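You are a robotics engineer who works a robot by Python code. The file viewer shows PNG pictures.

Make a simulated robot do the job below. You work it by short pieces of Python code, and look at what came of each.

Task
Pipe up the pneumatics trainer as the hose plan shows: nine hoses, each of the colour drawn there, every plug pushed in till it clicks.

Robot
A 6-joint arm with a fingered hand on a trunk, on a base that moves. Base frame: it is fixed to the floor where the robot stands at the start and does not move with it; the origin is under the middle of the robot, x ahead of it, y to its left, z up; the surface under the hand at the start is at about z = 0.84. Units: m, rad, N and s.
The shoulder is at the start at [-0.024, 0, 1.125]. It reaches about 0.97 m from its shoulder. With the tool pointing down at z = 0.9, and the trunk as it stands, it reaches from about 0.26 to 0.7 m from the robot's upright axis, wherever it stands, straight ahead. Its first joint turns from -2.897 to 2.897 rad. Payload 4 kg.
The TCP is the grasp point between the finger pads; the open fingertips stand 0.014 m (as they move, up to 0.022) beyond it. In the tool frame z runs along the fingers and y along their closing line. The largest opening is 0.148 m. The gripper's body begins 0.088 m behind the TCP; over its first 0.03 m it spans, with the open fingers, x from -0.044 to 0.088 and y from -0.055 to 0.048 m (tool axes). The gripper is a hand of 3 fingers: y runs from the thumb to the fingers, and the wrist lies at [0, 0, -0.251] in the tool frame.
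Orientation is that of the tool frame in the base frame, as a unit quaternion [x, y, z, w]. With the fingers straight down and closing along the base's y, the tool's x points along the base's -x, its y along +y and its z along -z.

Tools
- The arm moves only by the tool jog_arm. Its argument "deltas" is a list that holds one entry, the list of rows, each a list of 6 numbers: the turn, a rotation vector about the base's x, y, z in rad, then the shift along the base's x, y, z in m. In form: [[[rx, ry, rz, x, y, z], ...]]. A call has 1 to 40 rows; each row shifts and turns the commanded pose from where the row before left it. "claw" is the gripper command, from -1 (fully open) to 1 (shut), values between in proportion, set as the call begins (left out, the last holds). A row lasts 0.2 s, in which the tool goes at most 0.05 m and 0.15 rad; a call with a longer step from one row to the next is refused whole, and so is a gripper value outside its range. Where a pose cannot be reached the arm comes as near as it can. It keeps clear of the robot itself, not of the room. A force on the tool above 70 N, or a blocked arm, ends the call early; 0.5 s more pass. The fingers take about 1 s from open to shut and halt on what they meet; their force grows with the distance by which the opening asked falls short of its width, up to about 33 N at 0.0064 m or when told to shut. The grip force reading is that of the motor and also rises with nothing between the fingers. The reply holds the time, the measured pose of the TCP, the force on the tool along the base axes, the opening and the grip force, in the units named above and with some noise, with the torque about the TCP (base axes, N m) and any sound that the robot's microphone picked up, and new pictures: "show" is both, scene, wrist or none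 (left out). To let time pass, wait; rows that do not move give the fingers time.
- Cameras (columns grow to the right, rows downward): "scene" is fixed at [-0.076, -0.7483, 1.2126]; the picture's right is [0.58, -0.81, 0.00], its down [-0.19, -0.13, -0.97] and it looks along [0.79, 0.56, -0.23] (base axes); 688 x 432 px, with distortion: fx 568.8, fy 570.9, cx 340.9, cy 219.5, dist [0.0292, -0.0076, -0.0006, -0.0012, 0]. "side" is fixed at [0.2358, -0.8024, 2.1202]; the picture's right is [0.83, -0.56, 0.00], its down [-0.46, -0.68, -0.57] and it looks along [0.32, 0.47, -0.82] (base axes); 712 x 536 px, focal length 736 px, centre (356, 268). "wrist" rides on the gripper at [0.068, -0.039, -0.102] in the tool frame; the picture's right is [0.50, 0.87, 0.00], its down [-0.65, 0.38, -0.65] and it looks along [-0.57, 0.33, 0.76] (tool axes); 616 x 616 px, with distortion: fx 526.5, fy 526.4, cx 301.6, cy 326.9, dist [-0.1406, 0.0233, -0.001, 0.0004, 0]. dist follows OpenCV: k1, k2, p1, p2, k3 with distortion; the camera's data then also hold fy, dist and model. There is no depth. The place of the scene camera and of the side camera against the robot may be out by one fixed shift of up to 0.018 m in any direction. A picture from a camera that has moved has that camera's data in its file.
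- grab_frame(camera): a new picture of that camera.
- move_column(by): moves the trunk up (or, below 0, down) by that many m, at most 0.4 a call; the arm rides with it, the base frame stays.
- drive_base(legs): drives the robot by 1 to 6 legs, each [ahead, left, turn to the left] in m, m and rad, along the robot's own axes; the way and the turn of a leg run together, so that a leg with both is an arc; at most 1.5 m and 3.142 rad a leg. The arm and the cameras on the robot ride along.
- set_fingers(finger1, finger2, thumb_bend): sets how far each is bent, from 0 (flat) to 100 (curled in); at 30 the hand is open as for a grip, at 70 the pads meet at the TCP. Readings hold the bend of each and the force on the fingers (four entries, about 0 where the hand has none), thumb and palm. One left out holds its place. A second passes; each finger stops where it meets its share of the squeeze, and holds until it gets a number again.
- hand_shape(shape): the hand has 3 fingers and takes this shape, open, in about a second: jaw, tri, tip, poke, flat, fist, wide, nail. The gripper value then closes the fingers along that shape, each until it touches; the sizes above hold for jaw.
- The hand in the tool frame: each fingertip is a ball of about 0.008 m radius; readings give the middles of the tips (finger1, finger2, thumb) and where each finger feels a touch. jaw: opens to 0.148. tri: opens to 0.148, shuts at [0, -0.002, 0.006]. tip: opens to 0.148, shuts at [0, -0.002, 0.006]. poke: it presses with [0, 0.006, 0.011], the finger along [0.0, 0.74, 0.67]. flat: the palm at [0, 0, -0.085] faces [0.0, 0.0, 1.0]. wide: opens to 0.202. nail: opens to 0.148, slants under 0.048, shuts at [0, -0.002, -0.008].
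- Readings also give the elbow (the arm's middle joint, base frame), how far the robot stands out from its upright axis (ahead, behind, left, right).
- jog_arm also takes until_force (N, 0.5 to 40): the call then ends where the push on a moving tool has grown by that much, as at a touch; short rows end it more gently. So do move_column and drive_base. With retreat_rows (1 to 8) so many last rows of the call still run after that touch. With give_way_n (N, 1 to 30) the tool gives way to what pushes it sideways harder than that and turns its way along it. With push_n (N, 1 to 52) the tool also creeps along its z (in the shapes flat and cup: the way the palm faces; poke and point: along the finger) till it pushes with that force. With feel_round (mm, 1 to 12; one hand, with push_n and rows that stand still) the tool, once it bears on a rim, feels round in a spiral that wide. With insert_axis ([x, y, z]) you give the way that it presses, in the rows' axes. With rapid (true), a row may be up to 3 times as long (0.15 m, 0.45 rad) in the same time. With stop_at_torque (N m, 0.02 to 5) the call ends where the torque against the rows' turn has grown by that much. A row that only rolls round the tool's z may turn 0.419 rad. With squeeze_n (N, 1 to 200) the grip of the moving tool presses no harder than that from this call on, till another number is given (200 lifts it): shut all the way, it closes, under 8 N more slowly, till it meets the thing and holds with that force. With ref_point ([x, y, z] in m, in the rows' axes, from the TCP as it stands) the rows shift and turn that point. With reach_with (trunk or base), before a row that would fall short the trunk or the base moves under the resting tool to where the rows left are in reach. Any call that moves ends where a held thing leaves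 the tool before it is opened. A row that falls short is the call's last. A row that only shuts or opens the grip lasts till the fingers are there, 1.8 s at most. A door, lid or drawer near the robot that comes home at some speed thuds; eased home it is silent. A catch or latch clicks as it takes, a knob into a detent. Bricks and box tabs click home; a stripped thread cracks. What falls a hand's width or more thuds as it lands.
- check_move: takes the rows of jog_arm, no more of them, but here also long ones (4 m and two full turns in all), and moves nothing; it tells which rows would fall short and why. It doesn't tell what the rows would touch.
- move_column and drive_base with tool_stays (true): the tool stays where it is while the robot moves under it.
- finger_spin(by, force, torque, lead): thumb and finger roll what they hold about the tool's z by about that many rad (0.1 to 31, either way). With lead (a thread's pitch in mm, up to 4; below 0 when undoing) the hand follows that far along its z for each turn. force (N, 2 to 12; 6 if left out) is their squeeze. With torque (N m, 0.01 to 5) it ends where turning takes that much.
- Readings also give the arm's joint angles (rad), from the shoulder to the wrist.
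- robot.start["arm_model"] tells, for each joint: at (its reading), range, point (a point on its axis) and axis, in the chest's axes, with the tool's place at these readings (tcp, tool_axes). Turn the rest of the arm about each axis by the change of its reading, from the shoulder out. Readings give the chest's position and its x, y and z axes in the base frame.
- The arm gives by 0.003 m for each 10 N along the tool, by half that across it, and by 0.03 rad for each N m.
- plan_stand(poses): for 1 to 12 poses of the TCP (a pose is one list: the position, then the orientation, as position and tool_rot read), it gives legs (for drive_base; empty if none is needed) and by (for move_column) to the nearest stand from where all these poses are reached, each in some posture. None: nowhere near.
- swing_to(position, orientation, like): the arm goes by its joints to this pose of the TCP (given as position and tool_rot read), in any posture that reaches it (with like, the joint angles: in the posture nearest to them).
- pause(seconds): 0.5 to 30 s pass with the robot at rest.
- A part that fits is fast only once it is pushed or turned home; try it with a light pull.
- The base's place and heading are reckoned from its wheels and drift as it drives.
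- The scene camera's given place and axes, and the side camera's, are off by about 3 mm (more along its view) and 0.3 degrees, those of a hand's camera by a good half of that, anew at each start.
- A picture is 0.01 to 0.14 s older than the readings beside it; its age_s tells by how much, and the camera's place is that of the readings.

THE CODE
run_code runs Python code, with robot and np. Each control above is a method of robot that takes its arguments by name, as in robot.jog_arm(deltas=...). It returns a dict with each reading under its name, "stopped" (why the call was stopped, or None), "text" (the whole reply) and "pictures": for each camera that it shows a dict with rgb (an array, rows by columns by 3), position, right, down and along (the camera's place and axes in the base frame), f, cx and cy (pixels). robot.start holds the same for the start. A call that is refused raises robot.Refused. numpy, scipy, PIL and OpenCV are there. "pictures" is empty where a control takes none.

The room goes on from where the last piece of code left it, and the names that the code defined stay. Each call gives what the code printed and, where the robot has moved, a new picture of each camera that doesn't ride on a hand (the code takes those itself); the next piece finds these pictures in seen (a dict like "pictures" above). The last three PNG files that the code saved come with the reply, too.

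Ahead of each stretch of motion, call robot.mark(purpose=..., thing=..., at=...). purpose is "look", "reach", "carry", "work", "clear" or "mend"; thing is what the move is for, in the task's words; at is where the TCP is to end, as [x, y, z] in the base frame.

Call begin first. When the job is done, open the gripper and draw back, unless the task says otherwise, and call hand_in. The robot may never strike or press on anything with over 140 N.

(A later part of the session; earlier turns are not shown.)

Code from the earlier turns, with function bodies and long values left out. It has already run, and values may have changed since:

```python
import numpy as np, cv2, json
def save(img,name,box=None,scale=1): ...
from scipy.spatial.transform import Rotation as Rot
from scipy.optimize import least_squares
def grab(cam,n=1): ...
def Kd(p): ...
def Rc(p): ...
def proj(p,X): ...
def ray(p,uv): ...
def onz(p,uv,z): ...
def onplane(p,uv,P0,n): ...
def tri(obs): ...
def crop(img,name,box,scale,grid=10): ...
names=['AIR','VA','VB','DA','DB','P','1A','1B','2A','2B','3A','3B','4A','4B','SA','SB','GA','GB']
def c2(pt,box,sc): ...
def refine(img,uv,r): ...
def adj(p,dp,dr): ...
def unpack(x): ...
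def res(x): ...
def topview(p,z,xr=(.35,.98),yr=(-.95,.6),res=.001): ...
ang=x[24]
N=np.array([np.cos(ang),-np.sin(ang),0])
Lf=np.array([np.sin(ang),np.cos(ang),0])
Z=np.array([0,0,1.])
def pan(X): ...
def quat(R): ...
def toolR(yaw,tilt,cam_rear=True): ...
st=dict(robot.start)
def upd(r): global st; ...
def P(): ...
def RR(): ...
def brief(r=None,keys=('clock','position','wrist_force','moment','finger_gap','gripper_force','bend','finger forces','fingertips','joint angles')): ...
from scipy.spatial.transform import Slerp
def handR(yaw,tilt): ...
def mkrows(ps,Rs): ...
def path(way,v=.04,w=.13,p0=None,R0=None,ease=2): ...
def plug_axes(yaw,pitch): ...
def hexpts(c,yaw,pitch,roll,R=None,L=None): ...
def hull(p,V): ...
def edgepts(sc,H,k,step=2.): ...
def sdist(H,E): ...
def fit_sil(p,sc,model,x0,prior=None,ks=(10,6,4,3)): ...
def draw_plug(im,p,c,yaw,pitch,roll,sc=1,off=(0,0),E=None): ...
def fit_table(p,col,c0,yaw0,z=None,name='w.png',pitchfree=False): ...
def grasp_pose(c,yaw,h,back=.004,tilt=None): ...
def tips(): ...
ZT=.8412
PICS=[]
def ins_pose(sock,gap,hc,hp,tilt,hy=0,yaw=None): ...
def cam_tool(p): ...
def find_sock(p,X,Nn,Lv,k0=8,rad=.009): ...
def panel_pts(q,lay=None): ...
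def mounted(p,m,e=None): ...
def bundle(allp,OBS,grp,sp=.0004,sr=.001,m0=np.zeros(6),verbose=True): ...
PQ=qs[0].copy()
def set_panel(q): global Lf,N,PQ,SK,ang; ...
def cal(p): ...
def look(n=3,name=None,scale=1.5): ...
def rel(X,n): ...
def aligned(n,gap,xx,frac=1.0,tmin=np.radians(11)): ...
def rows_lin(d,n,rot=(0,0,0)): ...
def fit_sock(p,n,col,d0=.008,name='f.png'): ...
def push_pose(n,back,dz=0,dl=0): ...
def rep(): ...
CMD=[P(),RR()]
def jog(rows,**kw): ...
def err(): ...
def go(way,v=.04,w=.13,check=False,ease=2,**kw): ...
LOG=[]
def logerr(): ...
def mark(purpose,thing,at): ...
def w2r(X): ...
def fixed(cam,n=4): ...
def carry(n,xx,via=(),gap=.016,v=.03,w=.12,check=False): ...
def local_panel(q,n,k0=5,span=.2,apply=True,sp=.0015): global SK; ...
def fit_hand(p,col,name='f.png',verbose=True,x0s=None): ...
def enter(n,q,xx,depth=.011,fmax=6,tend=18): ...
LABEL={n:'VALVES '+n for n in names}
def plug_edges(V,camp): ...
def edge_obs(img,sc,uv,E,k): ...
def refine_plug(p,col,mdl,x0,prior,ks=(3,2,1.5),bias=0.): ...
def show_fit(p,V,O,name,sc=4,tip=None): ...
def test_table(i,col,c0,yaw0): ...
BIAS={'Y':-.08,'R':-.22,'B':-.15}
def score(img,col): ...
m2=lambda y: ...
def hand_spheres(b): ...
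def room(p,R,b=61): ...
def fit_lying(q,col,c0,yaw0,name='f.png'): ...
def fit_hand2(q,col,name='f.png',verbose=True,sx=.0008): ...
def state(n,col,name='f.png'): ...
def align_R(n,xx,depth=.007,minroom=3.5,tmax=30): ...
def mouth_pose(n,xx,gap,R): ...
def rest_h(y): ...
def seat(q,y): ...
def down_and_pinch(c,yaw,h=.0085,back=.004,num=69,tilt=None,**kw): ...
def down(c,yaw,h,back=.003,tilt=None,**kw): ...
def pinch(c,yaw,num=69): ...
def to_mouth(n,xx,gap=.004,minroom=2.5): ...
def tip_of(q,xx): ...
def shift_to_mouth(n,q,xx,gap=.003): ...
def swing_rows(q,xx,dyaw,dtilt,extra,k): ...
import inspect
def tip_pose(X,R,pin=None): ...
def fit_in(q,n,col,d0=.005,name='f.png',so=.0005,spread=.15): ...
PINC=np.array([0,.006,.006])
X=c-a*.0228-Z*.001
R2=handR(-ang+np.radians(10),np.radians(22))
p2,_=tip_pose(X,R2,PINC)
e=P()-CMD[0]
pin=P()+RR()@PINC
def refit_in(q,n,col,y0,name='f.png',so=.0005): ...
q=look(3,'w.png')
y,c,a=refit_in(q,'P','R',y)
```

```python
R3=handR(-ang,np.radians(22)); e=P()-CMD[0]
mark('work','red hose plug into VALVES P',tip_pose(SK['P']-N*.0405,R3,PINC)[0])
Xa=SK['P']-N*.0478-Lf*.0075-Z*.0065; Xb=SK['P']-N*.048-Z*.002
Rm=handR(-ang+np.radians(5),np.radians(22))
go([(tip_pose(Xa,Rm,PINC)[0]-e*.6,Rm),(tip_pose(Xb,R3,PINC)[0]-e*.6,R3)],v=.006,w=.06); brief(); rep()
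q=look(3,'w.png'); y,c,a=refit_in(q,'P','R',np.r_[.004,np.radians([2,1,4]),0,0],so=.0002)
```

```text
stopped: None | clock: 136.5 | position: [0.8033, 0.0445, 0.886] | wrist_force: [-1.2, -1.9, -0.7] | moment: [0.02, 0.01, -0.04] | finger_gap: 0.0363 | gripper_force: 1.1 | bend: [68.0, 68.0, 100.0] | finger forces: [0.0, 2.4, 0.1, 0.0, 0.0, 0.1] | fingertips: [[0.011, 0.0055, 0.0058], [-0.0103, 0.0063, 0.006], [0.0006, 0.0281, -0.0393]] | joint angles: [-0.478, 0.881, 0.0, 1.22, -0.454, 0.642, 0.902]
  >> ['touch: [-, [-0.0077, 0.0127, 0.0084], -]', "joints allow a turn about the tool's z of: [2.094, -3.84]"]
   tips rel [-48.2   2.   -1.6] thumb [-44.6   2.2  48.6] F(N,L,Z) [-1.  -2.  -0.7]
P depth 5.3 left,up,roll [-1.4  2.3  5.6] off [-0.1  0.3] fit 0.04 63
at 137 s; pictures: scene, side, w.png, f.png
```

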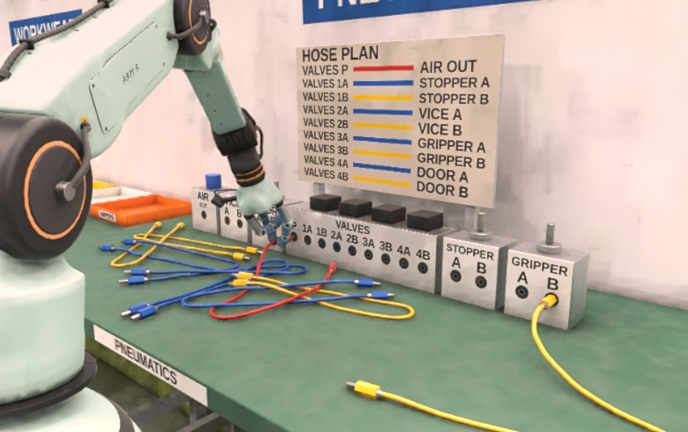

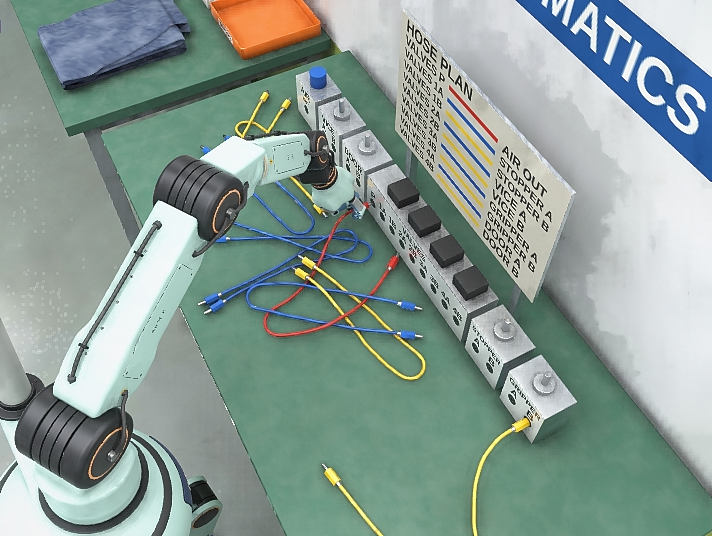

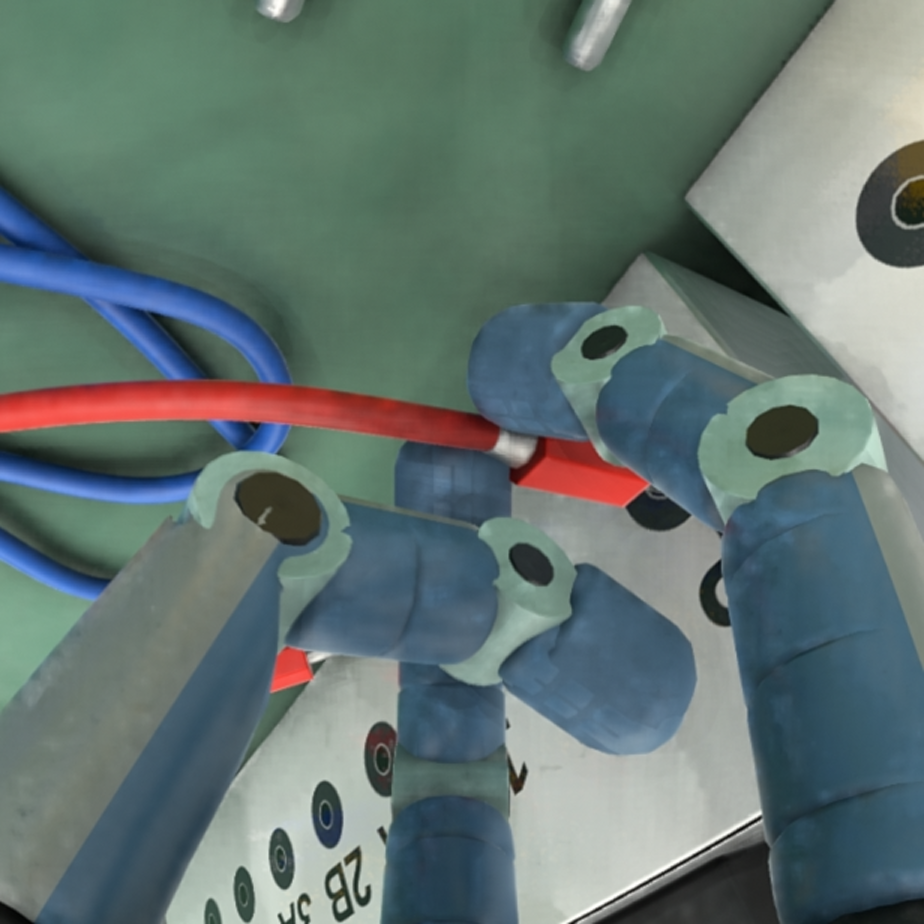

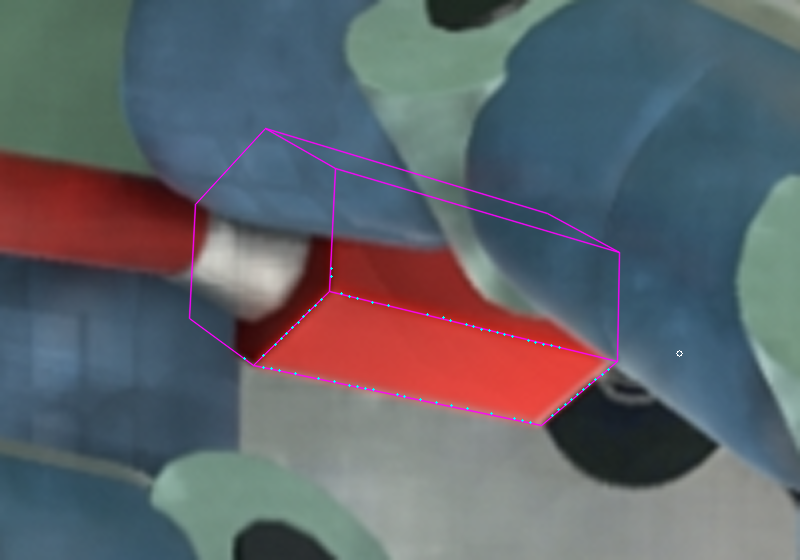

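```python
jog(rows_lin(N*.002-Lf*.0015+Z*.0005,1)+rows_lin(N*.0045,3),until_force=6); brief(); rep()
upd(robot.set_fingers(finger1=71,finger2=71)); brief(); rep()
```

```text
stopped: None | clock: 138.0 | position: [0.8086, 0.0417, 0.8863] | wrist_force: [-5.0, -1.6, 0.2] | moment: [-0.02, 0.01, -0.02] | finger_gap: 0.0353 | gripper_force: 1.7 | bend: [68.0, 67.0, 100.0] | finger forces: [0.9, 2.6, 0.0, 0.1, 0.0, 0.0] | fingertips: [[0.0089, 0.0065, 0.0062], [-0.0117, 0.0074, 0.0052], [0.0006, 0.0281, -0.0393]] | joint angles: [-0.471, 0.888, 0.0, 1.201, -0.443, 0.648, 0.885]
  >> ['touch: [[0.0058, 0.0139, 0.0061], [-0.0098, 0.0129, 0.0068], -]', "joints allow a turn about the tool's z of: [2.094, -3.84]"]
   tips rel [-41.7  -1.9  -0.7] thumb [-39.1  -0.   48.9] F(N,L,Z) [-4.8 -2.1  0.2]
stopped: None | clock: 139.5 | position: [0.809, 0.0411, 0.885] | wrist_force: [0.0, -1.7, 0.0] | moment: [0.01, -0.01, -0.02] | finger_gap: 0.037 | gripper_force: 1.1 | bend: [69.0, 70.0, 100.0] | finger forces: [0.1, 1.6, 0.0, 0.0, 0.1, 0.0] | fingertips: [[0.0092, 0.0031, 0.0055], [-0.008, 0.0043, 0.0049], [0.0006, 0.0281, -0.0393]] | joint angles: [-0.469, 0.892, 0.0, 1.194, -0.442, 0.649, 0.881]
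  >> ['mean force: [-0.03, -0.77, -0.23]', 'touch: [-, [-0.0062, 0.0111, 0.0077], -]']
   tips rel [-44.5  -0.5  -2.8] thumb [-38.6  -0.6  47.6] F(N,L,Z) [ 0.2 -1.7  0. ]
at 140 s; pictures: scene, side
```

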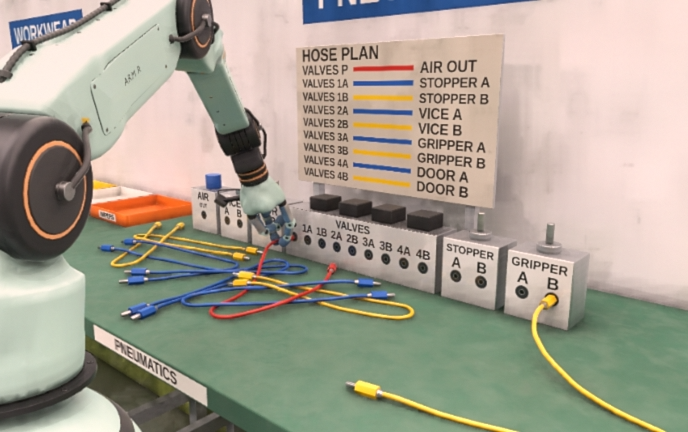

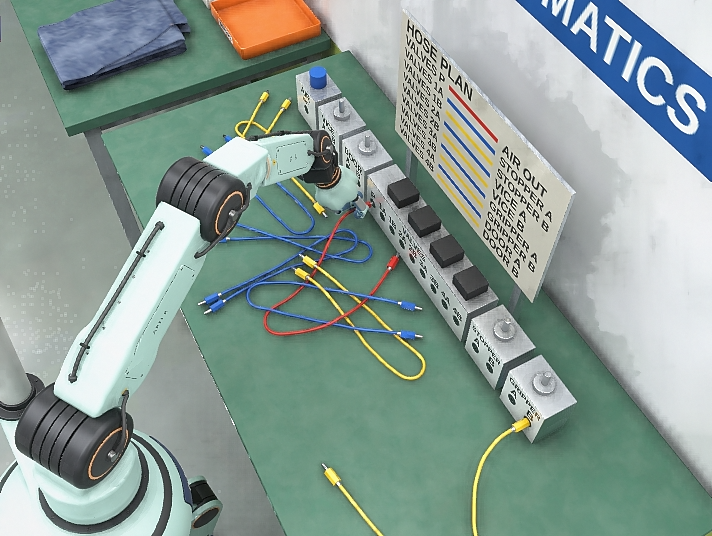

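```python
q=look(3,'w.png'); y,c,a=refit_in(q,'P','R',np.r_[.009,np.radians([0,1,4]),0,0],so=.0002)
print(rel(P()+RR()@np.array(st['touch'][1]),'P')*1000)
```

```text
P depth 10.9 left,up,roll [-3.7  1.6  6.4] off [ 0.1 -0.4] fit 0.1 52
[-36.6249  -7.2533  -2.3299]
at 140 s; pictures: w.png, f.png
```

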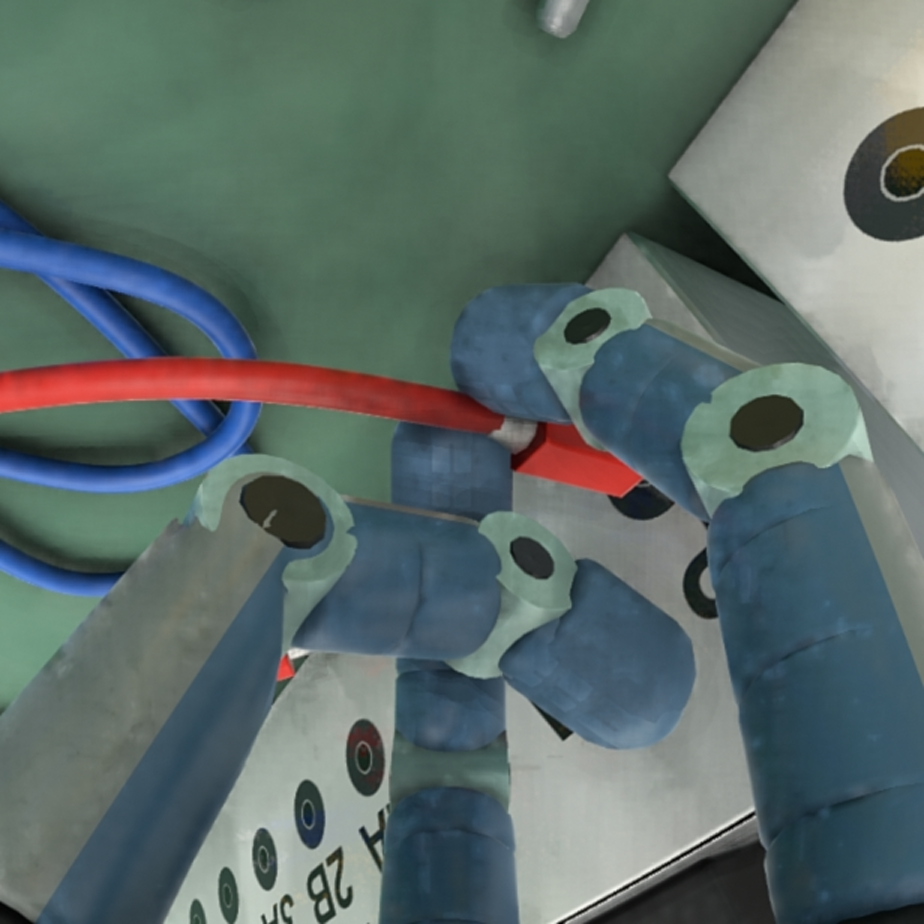

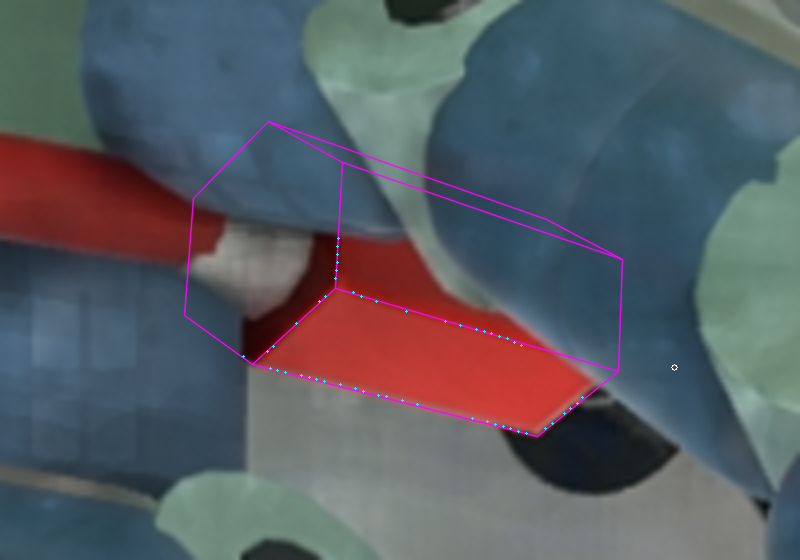

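```python
r=jog(rows_lin(N*.002+Z*.0015,1)+rows_lin(N*.014,7),until_force=20); brief(); rep()
```

```text
stopped: None | clock: 142.5 | position: [0.8194, 0.0404, 0.8858] | wrist_force: [-17.7, 0.8, 1.1] | moment: [-0.05, 0.0, -0.04] | finger_gap: 0.0363 | gripper_force: 9.1 | bend: [71.0, 71.0, 100.0] | finger forces: [6.7, 11.9, 0.0, 0.0, 0.1, 0.1] | fingertips: [[0.0062, 0.0016, 0.0049], [-0.0061, 0.0018, 0.0064], [0.0006, 0.0281, -0.0393]] | joint angles: [-0.461, 0.923, 0.0, 1.126, -0.412, 0.688, 0.84]
  >> ['touch: [[0.007, 0.0104, 0.0027], [-0.0083, 0.0093, 0.0061], -]', "joints allow a turn about the tool's z of: [2.094, -3.84]", 'heard: snap']
   tips rel [-35.8  -0.6  -3.2] thumb [-27.9   0.1  48.3] F(N,L,Z) [-17.7  -1.2   1.1]
at 143 s; pictures: scene, side
```

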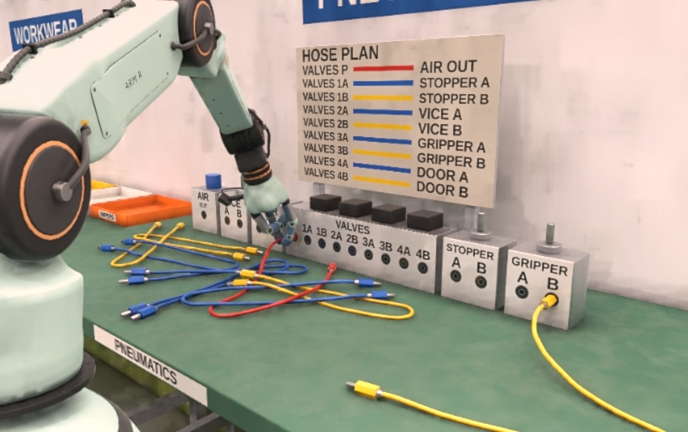

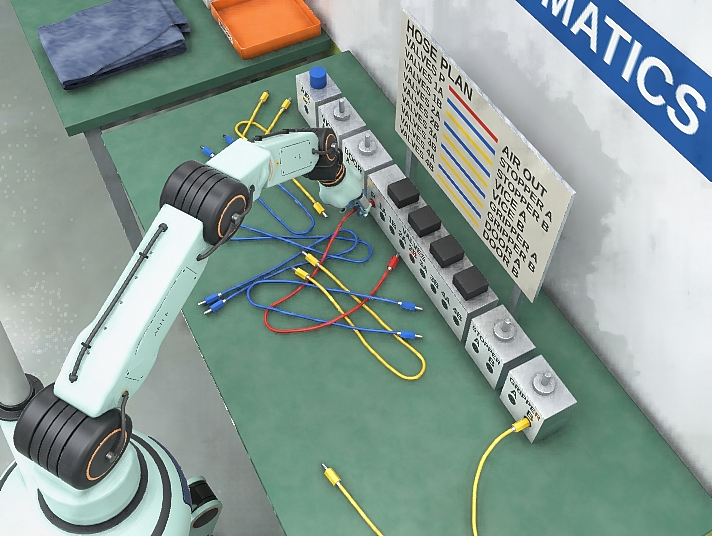

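```python
d=fixed('side'); s=fixed('scene')
im=topview(d,ZT+.005,(.38,.9),(-.5,.2),.0006); save(im,'d.png')
crop(s['rgb'],'s.png',(100,220,440,340),4,0)
```

```text
at 143 s; pictures: d.png, s.png
```

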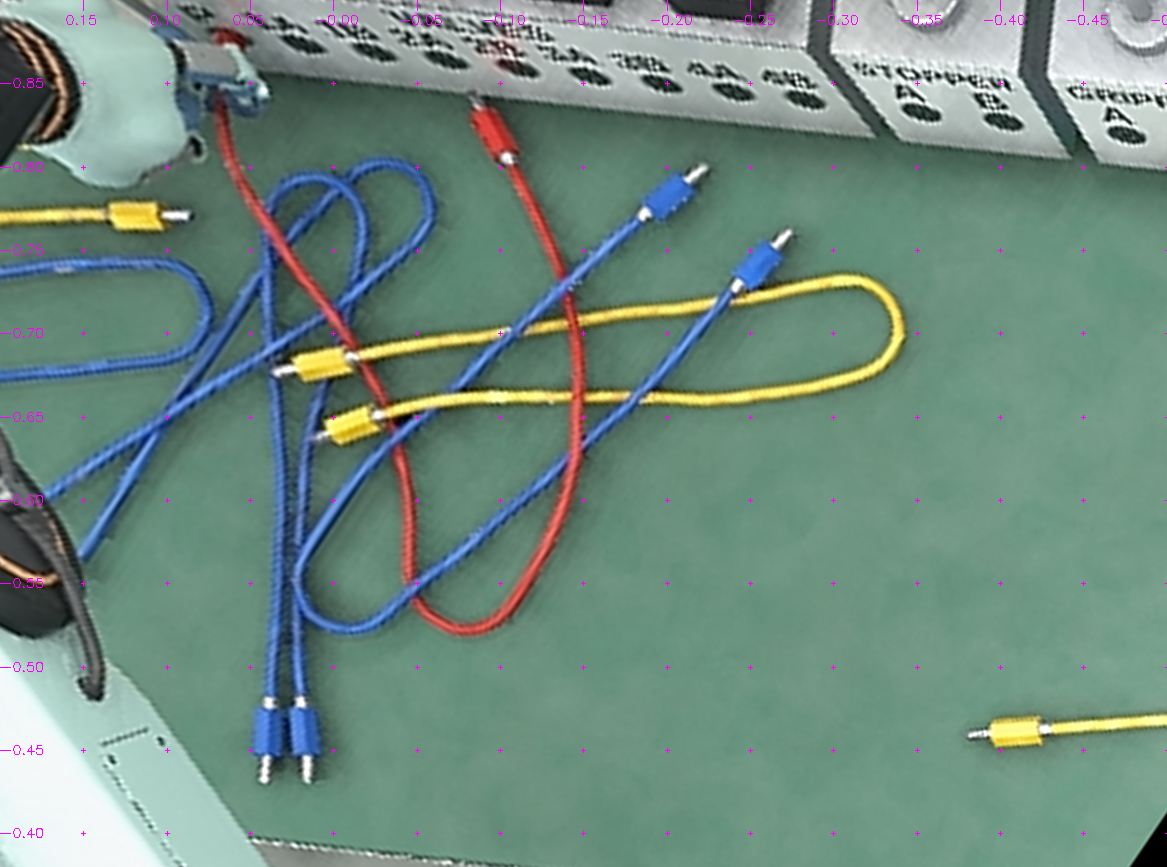

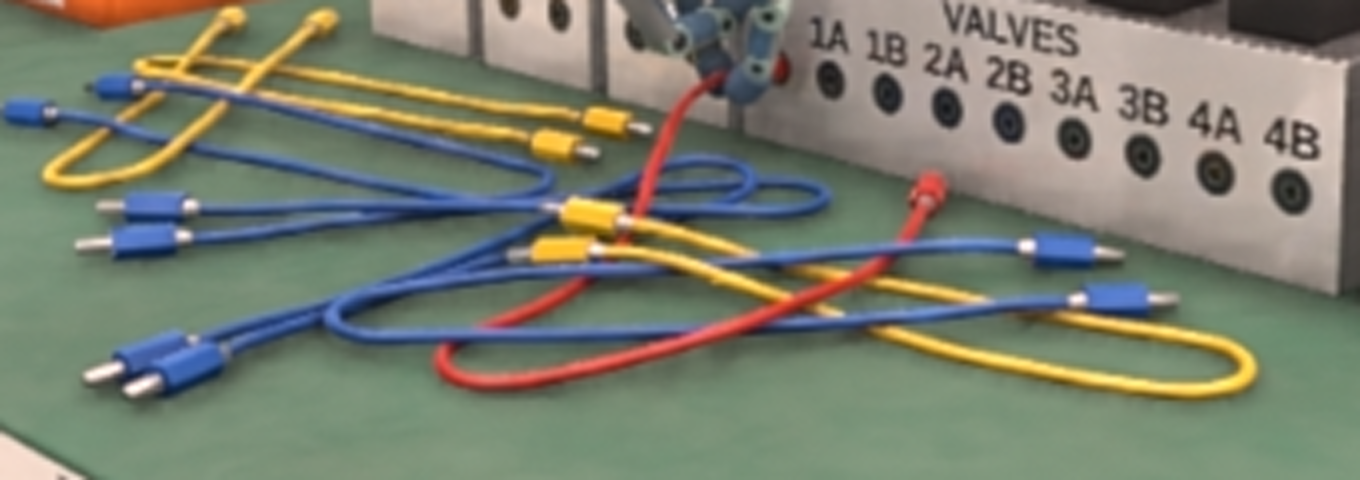

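```python
def leave(n,num=61):
    mark('clear','plug in '+LABEL[n],CMD[0]-N*.011)
    r=jog(rows_lin(-N*.011,2))
    if r['stopped']: print(r['stopped']); 
    d=-.0425-rel(tips()[:2].mean(0),n)[0]
    if d<-.0015: jog(rows_lin(N*d,2))
    upd(robot.set_fingers(finger1=num,finger2=num)); rep(); CMD[:]=[P(),RR()]
TILT=np.radians(26)
c0=np.array([.783,-.200,ZT+.008]); yaw0=np.radians(-45)
g,Rg=grasp_pose(c0,yaw0,ZT+.04,back=.010); print(room(g,Rg,61),room(grasp_pose(c0,yaw0,ZT+.01)[0],Rg,61))
leave('P')
Rm=Slerp([0,1],Rot.from_matrix([CMD[1],Rg]))
way=[(CMD[0]-N*.012+Z*.035,CMD[1]),(g*.6+CMD[0]*.4-N*.02+Z*.035,Rm(.6).as_matrix()),(g,Rg)]
print([room(*w_) for w_ in way]); go(way,check=True)
```

```text
(np.float64(22.0), 7) (np.float64(17.3), 7)
   tips rel [-34.6  -1.    2.3] thumb [-37.2  -1.3  49.9] F(N,L,Z) [-0.4  0.1 -0.4]
[(np.float64(36.8), 15), (np.float64(42.7), 3), (np.float64(22.0), 7)]
10 rows every row is in reach
fingertips at the last pose, as now bent (base frame): [[0.795, -0.18, 0.883], [0.764, -0.21, 0.883], [0.775, -0.191, 0.93]]
at 145 s; pictures: scene, side
```

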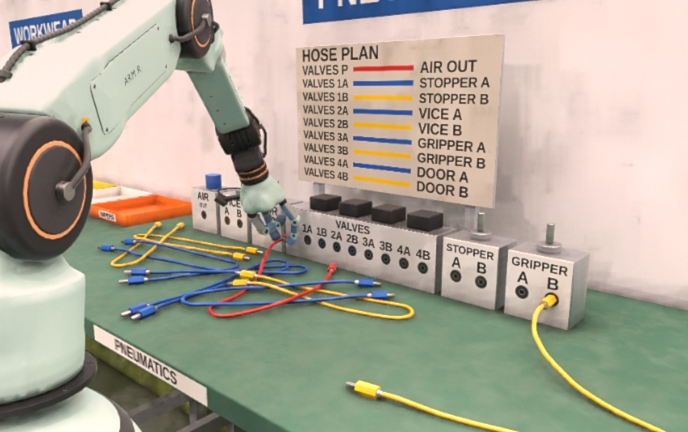

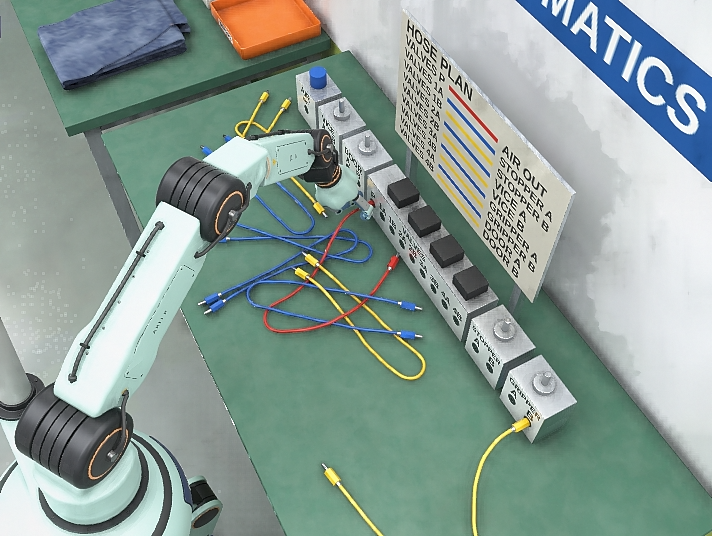

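```python
q=look(3); y,c,a=refit_in(q,'P','R',np.r_[.016,0,0,.1,0,0],'e.png',so=.0002)
mark('reach','blue hose plug',g)
go(way); brief(); err()
q=look(4,'w.png'); sc=score(q['rgb'],'B'); save((sc*255).astype(np.uint8),'s.png')
```

```text
P depth 14.9 left,up,roll [ 2.4  1.  14.2] off [2.3 2.4] fit 0.1 144
stopped: None | clock: 147.8 | position: [0.7667, -0.1858, 0.8835] | wrist_force: [-0.2, 0.7, 0.5] | moment: [0.01, 0.02, 0.03] | finger_gap: 0.0367 | gripper_force: 0.1 | bend: [61.0, 61.0, 100.0] | finger forces: [0.0, 0.0, 0.0, 0.1, 0.1, 0.0] | fingertips: [[0.022, 0.0126, 0.0064], [-0.0207, 0.0129, 0.0061], [0.0004, 0.0275, -0.0388]] | joint angles: [-0.236, 0.717, 0.0, 1.587, -0.785, 0.614, 1.648]
  >> ["joints allow a turn about the tool's z of: [1.222, -4.538]"]
   meas-cmd (N,L,Z) mm [-2.6  0.2  0.2] rot mrad [-7.  5.  3.]
at 148 s; pictures: scene, side, e.png, w.png, s.png
```

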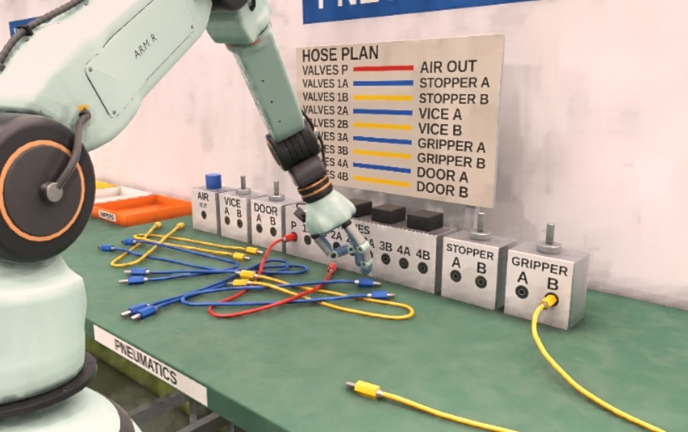

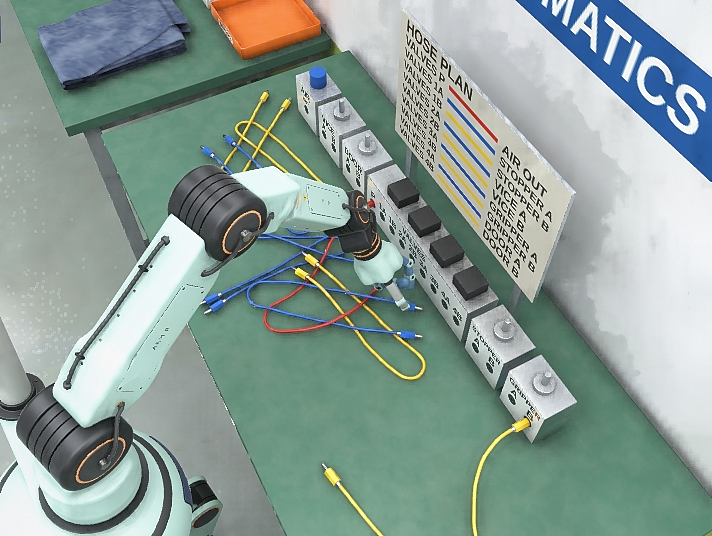

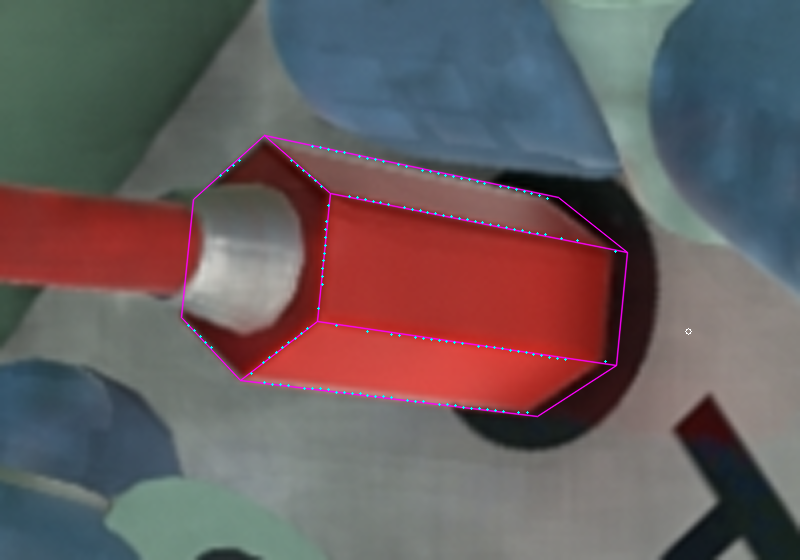

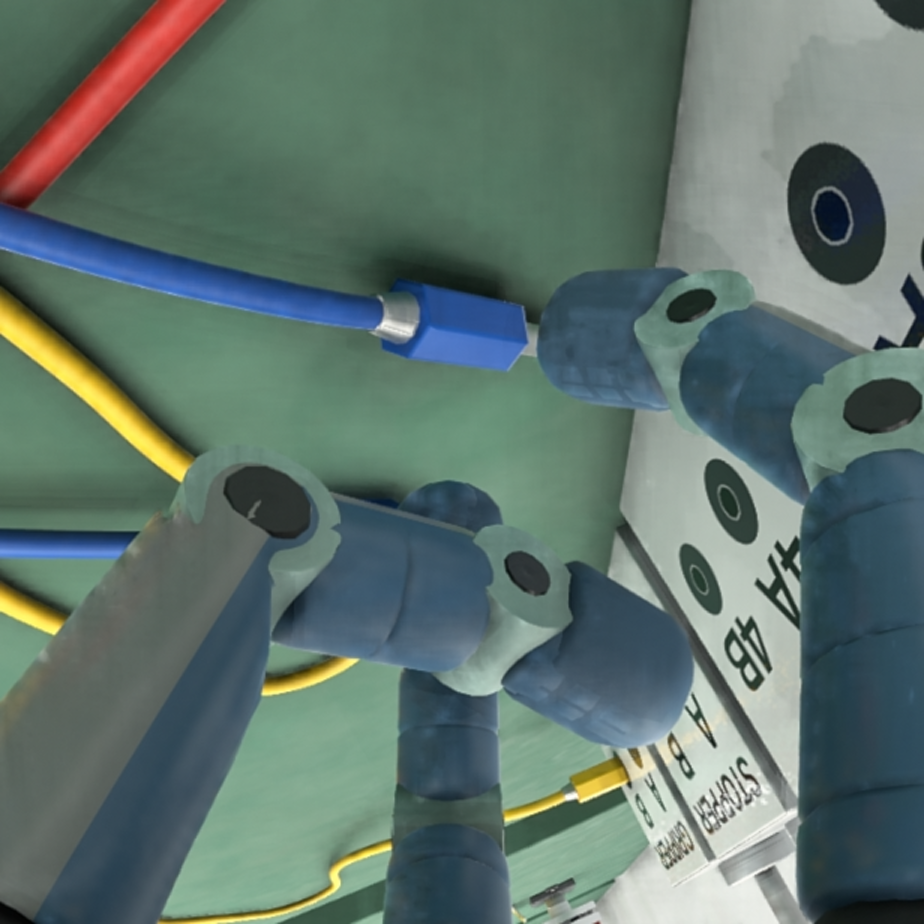

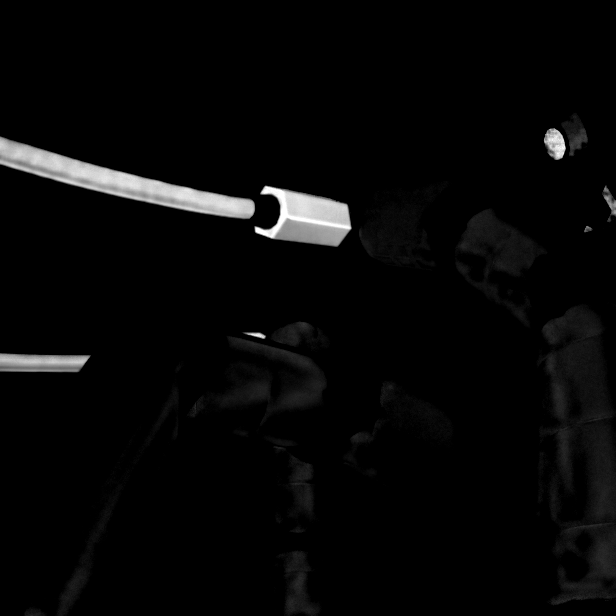

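```python
print(BIAS)
local_panel(q,'3A')
y=fit_lying(q,'B',c0,yaw0); ys=seat(q,y)
```

```text
{'Y': -0.08, 'R': -0.22, 'B': -0.15}
   seen ['3A', '4A', '4B'] panel shift (N,L,Z) [ 1.1 -0.4  1. ] res 0.7
plug [ 0.7827 -0.2025  0.8484] height 7.2 yaw,pitch,roll [-45.7  -5.6   2.3] fit 0.06 98
   seated [ 0.7825 -0.2012  0.8496] axis height 8.4
at 148 s; pictures: f.png
```

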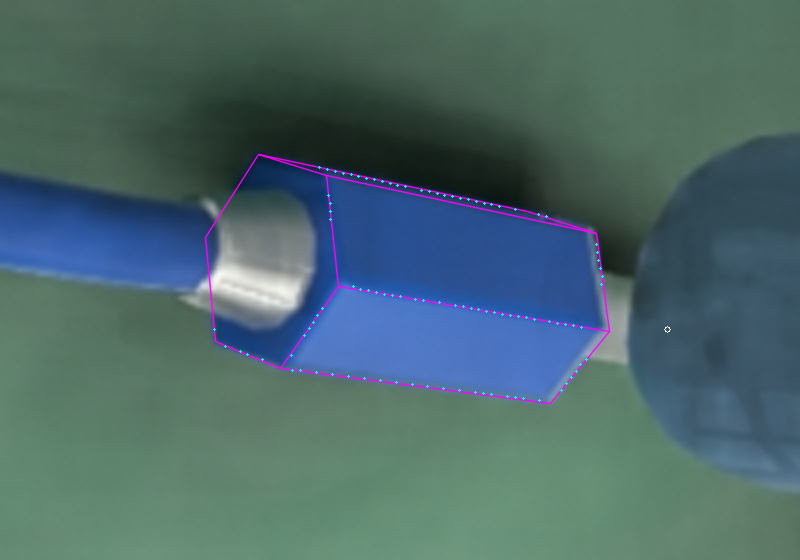

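```python
def pick_h(ys,back): return ys[2]-ZT-back*np.sin(ys[4])+.003
back=.0055; h=pick_h(ys,back); print(h)
mark('reach','blue hose plug',grasp_pose(ys[:3],ys[3],ZT+h,back)[0])
hh=down(ys[:3],ys[3],h,back=back)
if abs(hh-h)<.0012: pinch(ys[:3],ys[3])
q=look(3); xx=fit_hand2(q,'B')
```

```text
0.011949663763823025
   room (np.float64(18.3), 7)
   meas-cmd (N,L,Z) mm [-1.2  2.5  1. ] rot mrad [-3. -1. -5.]
   meas-cmd (N,L,Z) mm [ 0.9  0.1 -1.1] rot mrad [-3. -1. -5.]
   pinch point rel plug (along,left,height) [-2.8  0.1  9.8] F [0.3, -1.0, 0.2]
in hand: centre [0.0006 0.0169 0.0084] rel tips [-0.1  4.2  2.2] yaw,pitch,roll [-26.2   2.8   0.8] fit 0.09 37 sd [0.8 0.5 1.3 0.6 0.8 0.6]
at 150 s; pictures: scene, side, f.png
```

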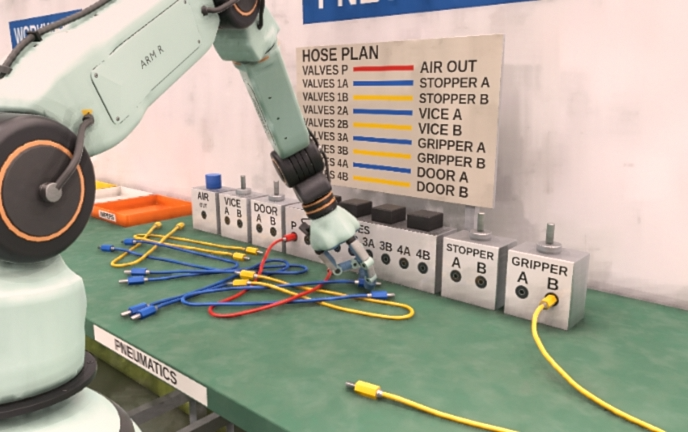

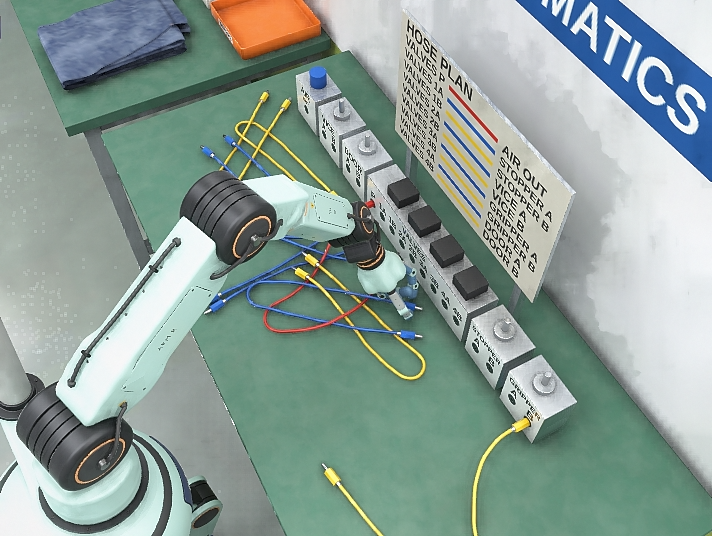

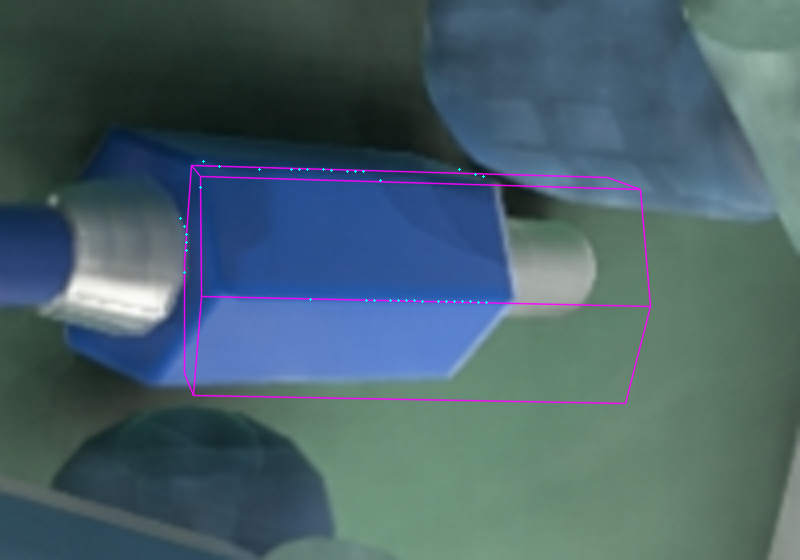

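```python
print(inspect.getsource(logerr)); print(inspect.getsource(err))
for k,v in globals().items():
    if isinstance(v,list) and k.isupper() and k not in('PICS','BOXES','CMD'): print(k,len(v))
y=fit_lying(q,'B',ys[:3],ys[3]); ys2=seat(q,y)
```

```text
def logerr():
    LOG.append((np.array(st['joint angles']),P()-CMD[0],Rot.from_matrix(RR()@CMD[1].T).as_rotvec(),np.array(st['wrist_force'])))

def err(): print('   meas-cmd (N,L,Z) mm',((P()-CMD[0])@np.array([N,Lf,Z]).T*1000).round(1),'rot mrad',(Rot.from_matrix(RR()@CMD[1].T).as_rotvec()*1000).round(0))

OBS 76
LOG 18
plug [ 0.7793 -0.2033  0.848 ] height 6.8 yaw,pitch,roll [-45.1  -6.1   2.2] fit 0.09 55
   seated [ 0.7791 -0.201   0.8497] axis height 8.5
at 150 s; pictures: f.png
```

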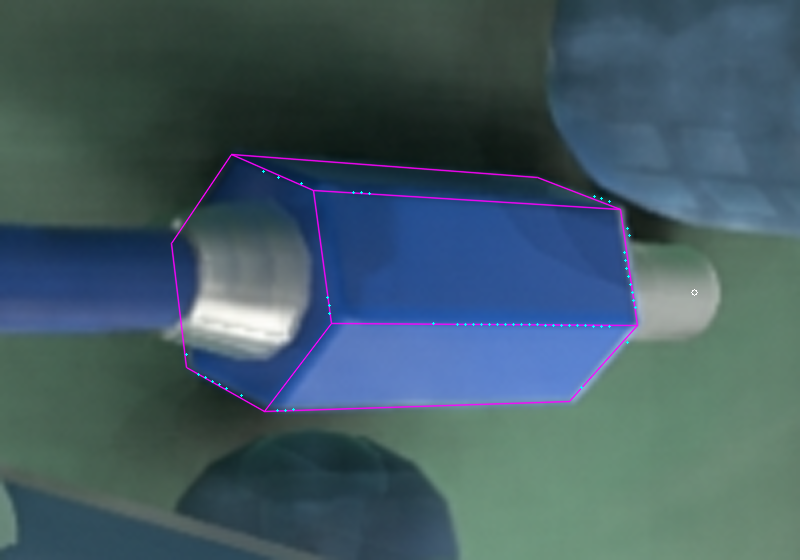

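```python
np.set_printoptions(suppress=True,linewidth=200)
for l in LOG: print(l[0].round(3),(l[1]*1e3).round(1),(l[2]*1e3).round(0),l[3])
for p in PICS[-10:]:
    c_=cal(p); print((np.array(c_['T'])-p['st']['position'])*1000, (Rot.from_matrix(c_['Rt'])*Rot.from_quat(p['st']['tool_rot']).inv()).as_rotvec()*1000)
r=robot.grab_frame(camera='wrist'); print(r['text'])
```

```text
[-0.157  0.581  0.     1.794  0.333  0.325 -0.682] [ 0.6  1.2 -0.1] [-3. -4. -1.] [0.1 0.  0.7]
[-0.154  0.649  0.     1.84   0.681  0.185 -0.998] [-0.   1.3  1.4] [-0.  2. -3.] [-0.3 -0.5 -0.5]
[-0.463  0.906  0.     1.112 -0.328  0.763  0.771] [-1.3  0.2 -0.1] [-1.  1.  6.] [-0.8  0.3 -0.7]
[-0.433  1.056  0.     0.782 -0.195  1.058  0.796] [-2.1  0.6  0.9] [ 0. -1.  2.] [-1.1  0.1 -0.5]
[-0.38   0.805  0.     1.405 -0.047  0.312 -0.042] [-0.7  0.2  1.2] [ -2. -10.  -2.] [1.2 1.1 0.2]
[-0.368  0.883  0.     1.363  0.04   0.283 -0.169] [-0.8  1.1  1. ] [-3. -4.  0.] [-0.4  0.5  0.5]
[-0.524  0.92   0.     1.189 -0.724  0.7    1.361] [ 0.4  0.8 -2.5] [-0.  4.  0.] [-0.9  0.4 -0.1]
[-0.379  0.81   0.     1.391 -0.042  0.346 -0.051] [-1.6 -0.4  0.8] [-4. -7. -2.] [-1.4  0.3 -0.4]
[-0.368  0.88   0.     1.356  0.014  0.314 -0.136] [-0.2 -1.3 -0.3] [-5. -2.  0.] [ 0.1 -0.1 -0.1]
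[-0.367  0.876  0.     1.363  0.061  0.312 -0.209] [-0.8  0.   2.4] [-7. -1. -6.] [-1.  -0.4 -0.6]
[-0.358  0.876  0.     1.37   0.145  0.314 -0.325] [ 0.5 -0.5 -0.8] [4. 4. 2.] [ 0.3  0.5 -0.4]
[-0.361  0.857  0.     1.375  0.072  0.337 -0.216] [ 0.1  0.4 -1.5] [4. 2. 2.] [ 0.2 -0.5  0.7]
[-0.36   0.864  0.     1.374  0.077  0.333 -0.223] [ 0.7 -0.2 -0.9] [4. 2. 2.] [-0.4  0.4  0.1]
[-0.478  0.873  0.     1.204 -0.438  0.663  0.883] [ 0.4  1.2 -1.8] [-0. -1.  0.] [-1.2 -0.4 -0.5]
[-0.438  1.014  0.     0.852 -0.206  1.012  0.763] [-0.5  0.7 -1.3] [ 1.  1. -0.] [-0.6 -0.6 -0.5]
[-0.429  1.009  0.     0.876 -0.206  0.99   0.756] [ 0.  -0.4 -1. ] [3. 2. 0.] [ 0.1  1.  -0.6]
[-0.227  0.771  0.     1.559 -0.813  0.592  1.693] [-0.9  2.6  1. ] [-3. -1. -5.] [-0.3  0.7 -0.2]
[-0.223  0.78   0.     1.56  -0.826  0.583  1.705] [ 0.9  0.  -1.1] [-3. -1. -5.] [ 0.3 -1.   0.2]
[ 1.6923  0.7626 -0.2744] [0.1264 1.3501 2.9018]
[ 1.6923  0.7626 -0.2744] [0.1264 1.3501 2.9018]
[ 0.8828  1.2385 -1.6164] [-1.4715  1.3768  1.0416]
[ 0.219   1.7699 -0.6254] [0.2875 2.4839 1.3762]
[ 0.2268  1.7703 -0.5181] [0.3426 2.348  1.3245]
[-0.7346  0.8732 -0.6719] [-2.6984  2.535   1.5502]
[ 2.0202  1.0378 -0.4104] [-0.3176  0.9819  0.1467]
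[ 0.8792  2.4518 -1.507 ] [-0.6186 -0.2279  3.6843]
[ 3.1347  0.9036 -0.6419] [ 0.2677  0.9457 -2.1404]
[-2.0347  0.788  -0.2521] [0.4826 2.1637 2.3047]
taken
at 150 s; pictures: none, as the robot has not moved
```

```python
import time
Ts=[]
for i in range(10):
    r=robot.grab_frame(camera='wrist'); p=r['pictures']['wrist']; T_,R_=cam_tool(p); Ts.append(T_)
    print(((T_-CMD[0])*1e3).round(2),(Rot.from_matrix(R_@CMD[1].T).as_rotvec()*1e3).round(1),p.get('age_s'),r.get('clock'))
print(r.keys(),p.keys())
print((q['T']-CMD[0])*1e3,(P()-CMD[0])*1e3)
```

```text
[-1.17  0.81 -1.34] [-2.5  1.5 -2.7] 0.036 None
[-1.17  0.81 -1.34] [-2.5  1.5 -2.7] 0.036 None
[-1.17  0.81 -1.34] [-2.5  1.5 -2.7] 0.036 None
[-1.17  0.81 -1.34] [-2.5  1.5 -2.7] 0.036 None
[-1.17  0.81 -1.34] [-2.5  1.5 -2.7] 0.036 None
[-1.17  0.81 -1.34] [-2.5  1.5 -2.7] 0.036 None
[-1.17  0.81 -1.34] [-2.5  1.5 -2.7] 0.036 None
[-1.17  0.81 -1.34] [-2.5  1.5 -2.7] 0.036 None
[-1.17  0.81 -1.34] [-2.5  1.5 -2.7] 0.036 None
[-1.17  0.81 -1.34] [-2.5  1.5 -2.7] 0.036 None
dict_keys(['stopped', 'text', 'taken', 'pictures']) dict_keys(['position', 'right', 'down', 'along', 'f', 'cx', 'cy', 'fy', 'dist', 'model', 'age_s', 'rgb'])
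[-1.172   0.8144 -1.3374] [ 0.8627  0.0264 -1.0853]
at 150 s; pictures: none, as the robot has not moved
```

```python
for i in range(4):
    upd(robot.pause(seconds=.5)); q=look(1)
    yy=refine_plug(q,'B',lambda y: hexpts(y[:3],y[3],y[4],y[5]),ys2,lambda y:[(y[2]-ys2[2])/.00002],ks=(6,4,3,2,1.5),bias=BIAS['B'])
    print(st['clock'],((P()-CMD[0])*1e3).round(1),((q['T']-CMD[0])*1e3).round(1),'plug',(yy[0][:3]*1e3).round(1),'plug-T',((yy[0][:3]-q['T'])*1e3).round(1),st['robot x, y, heading'],st['chest position'],st['joint angles'])
```

```text
150.3 [ 1.   0.2 -0.8] [-1.1  0.9 -1. ] plug [ 779.2 -200.9  849.7] plug-T [ 7.1 -9.4 -3.4] [0.1708, -0.2428, 0.005] [0.1172, -0.2392, 1.1295] [-0.223, 0.78, 0.0, 1.56, -0.826, 0.583, 1.705]
150.8 [ 1.1  0.2 -0.7] [-1.1  1.  -1. ] plug [ 779.2 -201.   849.7] plug-T [ 7.1 -9.6 -3.5] [0.1708, -0.2428, 0.005] [0.1172, -0.2392, 1.1295] [-0.223, 0.78, 0.0, 1.56, -0.826, 0.583, 1.705]
151.3 [ 1.1  0.2 -0.7] [-1.   1.  -0.9] plug [ 779.2 -201.   849.7] plug-T [ 7.  -9.6 -3.5] [0.1708, -0.2428, 0.005] [0.1172, -0.2392, 1.1295] [-0.223, 0.78, 0.0, 1.56, -0.826, 0.583, 1.705]
151.8 [ 1.1  0.2 -0.7] [-1.  1. -1.] plug [ 779.3 -201.   849.7] plug-T [ 7.1 -9.6 -3.5] [0.1708, -0.2428, 0.005] [0.1172, -0.2392, 1.1295] [-0.223, 0.78, 0.0, 1.56, -0.826, 0.583, 1.705]
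at 152 s; pictures: scene, side
```

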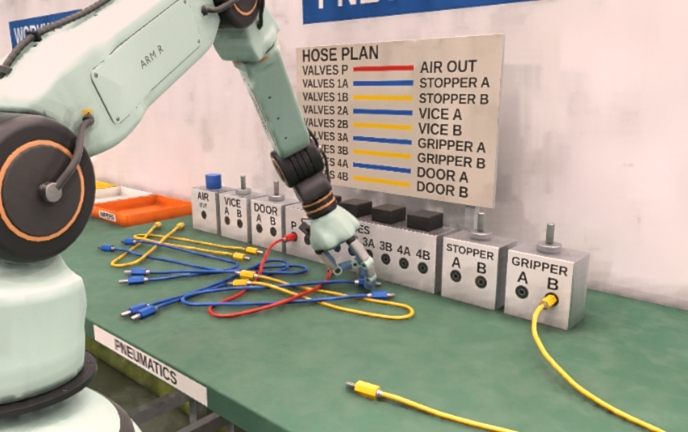

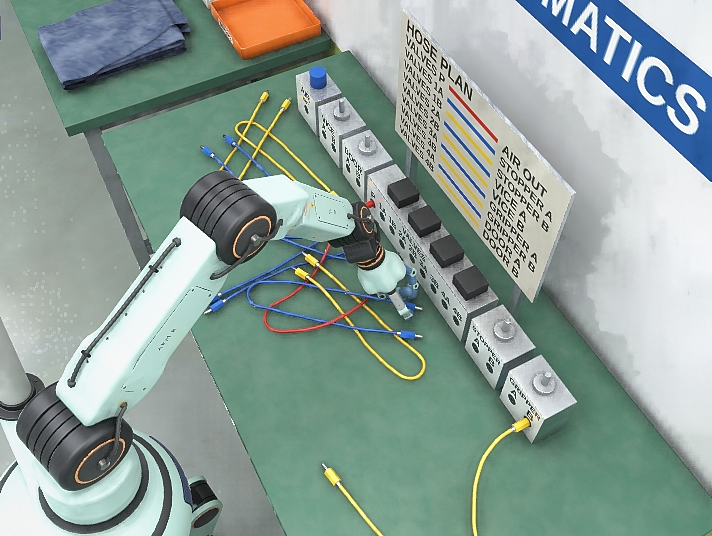

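```python
base=panel_pts(PQ); rowsA=[]; lastk=None
for i,p in enumerate(PICS):
    key=tuple(np.round(p['position'],4))
    if key==lastk: continue
    lastk=key
    c_=cal(p); ob=[]
    for k in names:
        if np.linalg.norm(base[k]-c_['position'])<.25:
            f=find_sock(c_,base[k],N,Lf,k0=6,rad=.011)
            if f: ob.append((k,f[0]))
    if len(ob)<3: continue
    f=lambda d: (proj(c_,[base[k]+d for k,_ in ob])-np.array([u for _,u in ob])).ravel()
    o=least_squares(f,np.zeros(3),x_scale=.001,loss='soft_l1'); sd=np.sqrt(np.diag(np.linalg.inv(o.jac.T@o.jac)))*.4
    TP=(c_['T']-p['st']['position']); rowsA.append(np.r_[o.x,TP])
    print(i,len(ob),'T-true',(o.x*1e3).round(1),'sd',(sd*1e3).round(1),'T-P',(TP*1e3).round(1),'res',np.abs(o.fun).max().round(1))
A=np.array(rowsA); print(A.std(0)*1e3,[np.corrcoef(A[:,j],A[:,j+3])[0,1].round(2) for j in range(3)])
```

```text
63 3 T-true [ 1.  -0.4  1. ] sd [0.2 0.3 0.2] T-P [ 3.1  0.9 -0.6] res 0.4
numpy/lib/_function_base_impl.py:3057: RuntimeWarning: Degrees of freedom <= 0 for slice
  c = cov(x, y, rowvar, dtype=dtype)
numpy/lib/_function_base_impl.py:2914: RuntimeWarning: divide by zero encountered in divide
  c *= np.true_divide(1, fact)
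numpy/lib/_function_base_impl.py:2914: RuntimeWarning: invalid value encountered in multiply
  c *= np.true_divide(1, fact)
[0. 0. 0. 0. 0. 0.] [np.float64(nan), np.float64(nan), np.float64(nan)]
at 152 s; pictures: none, as the robot has not moved
```

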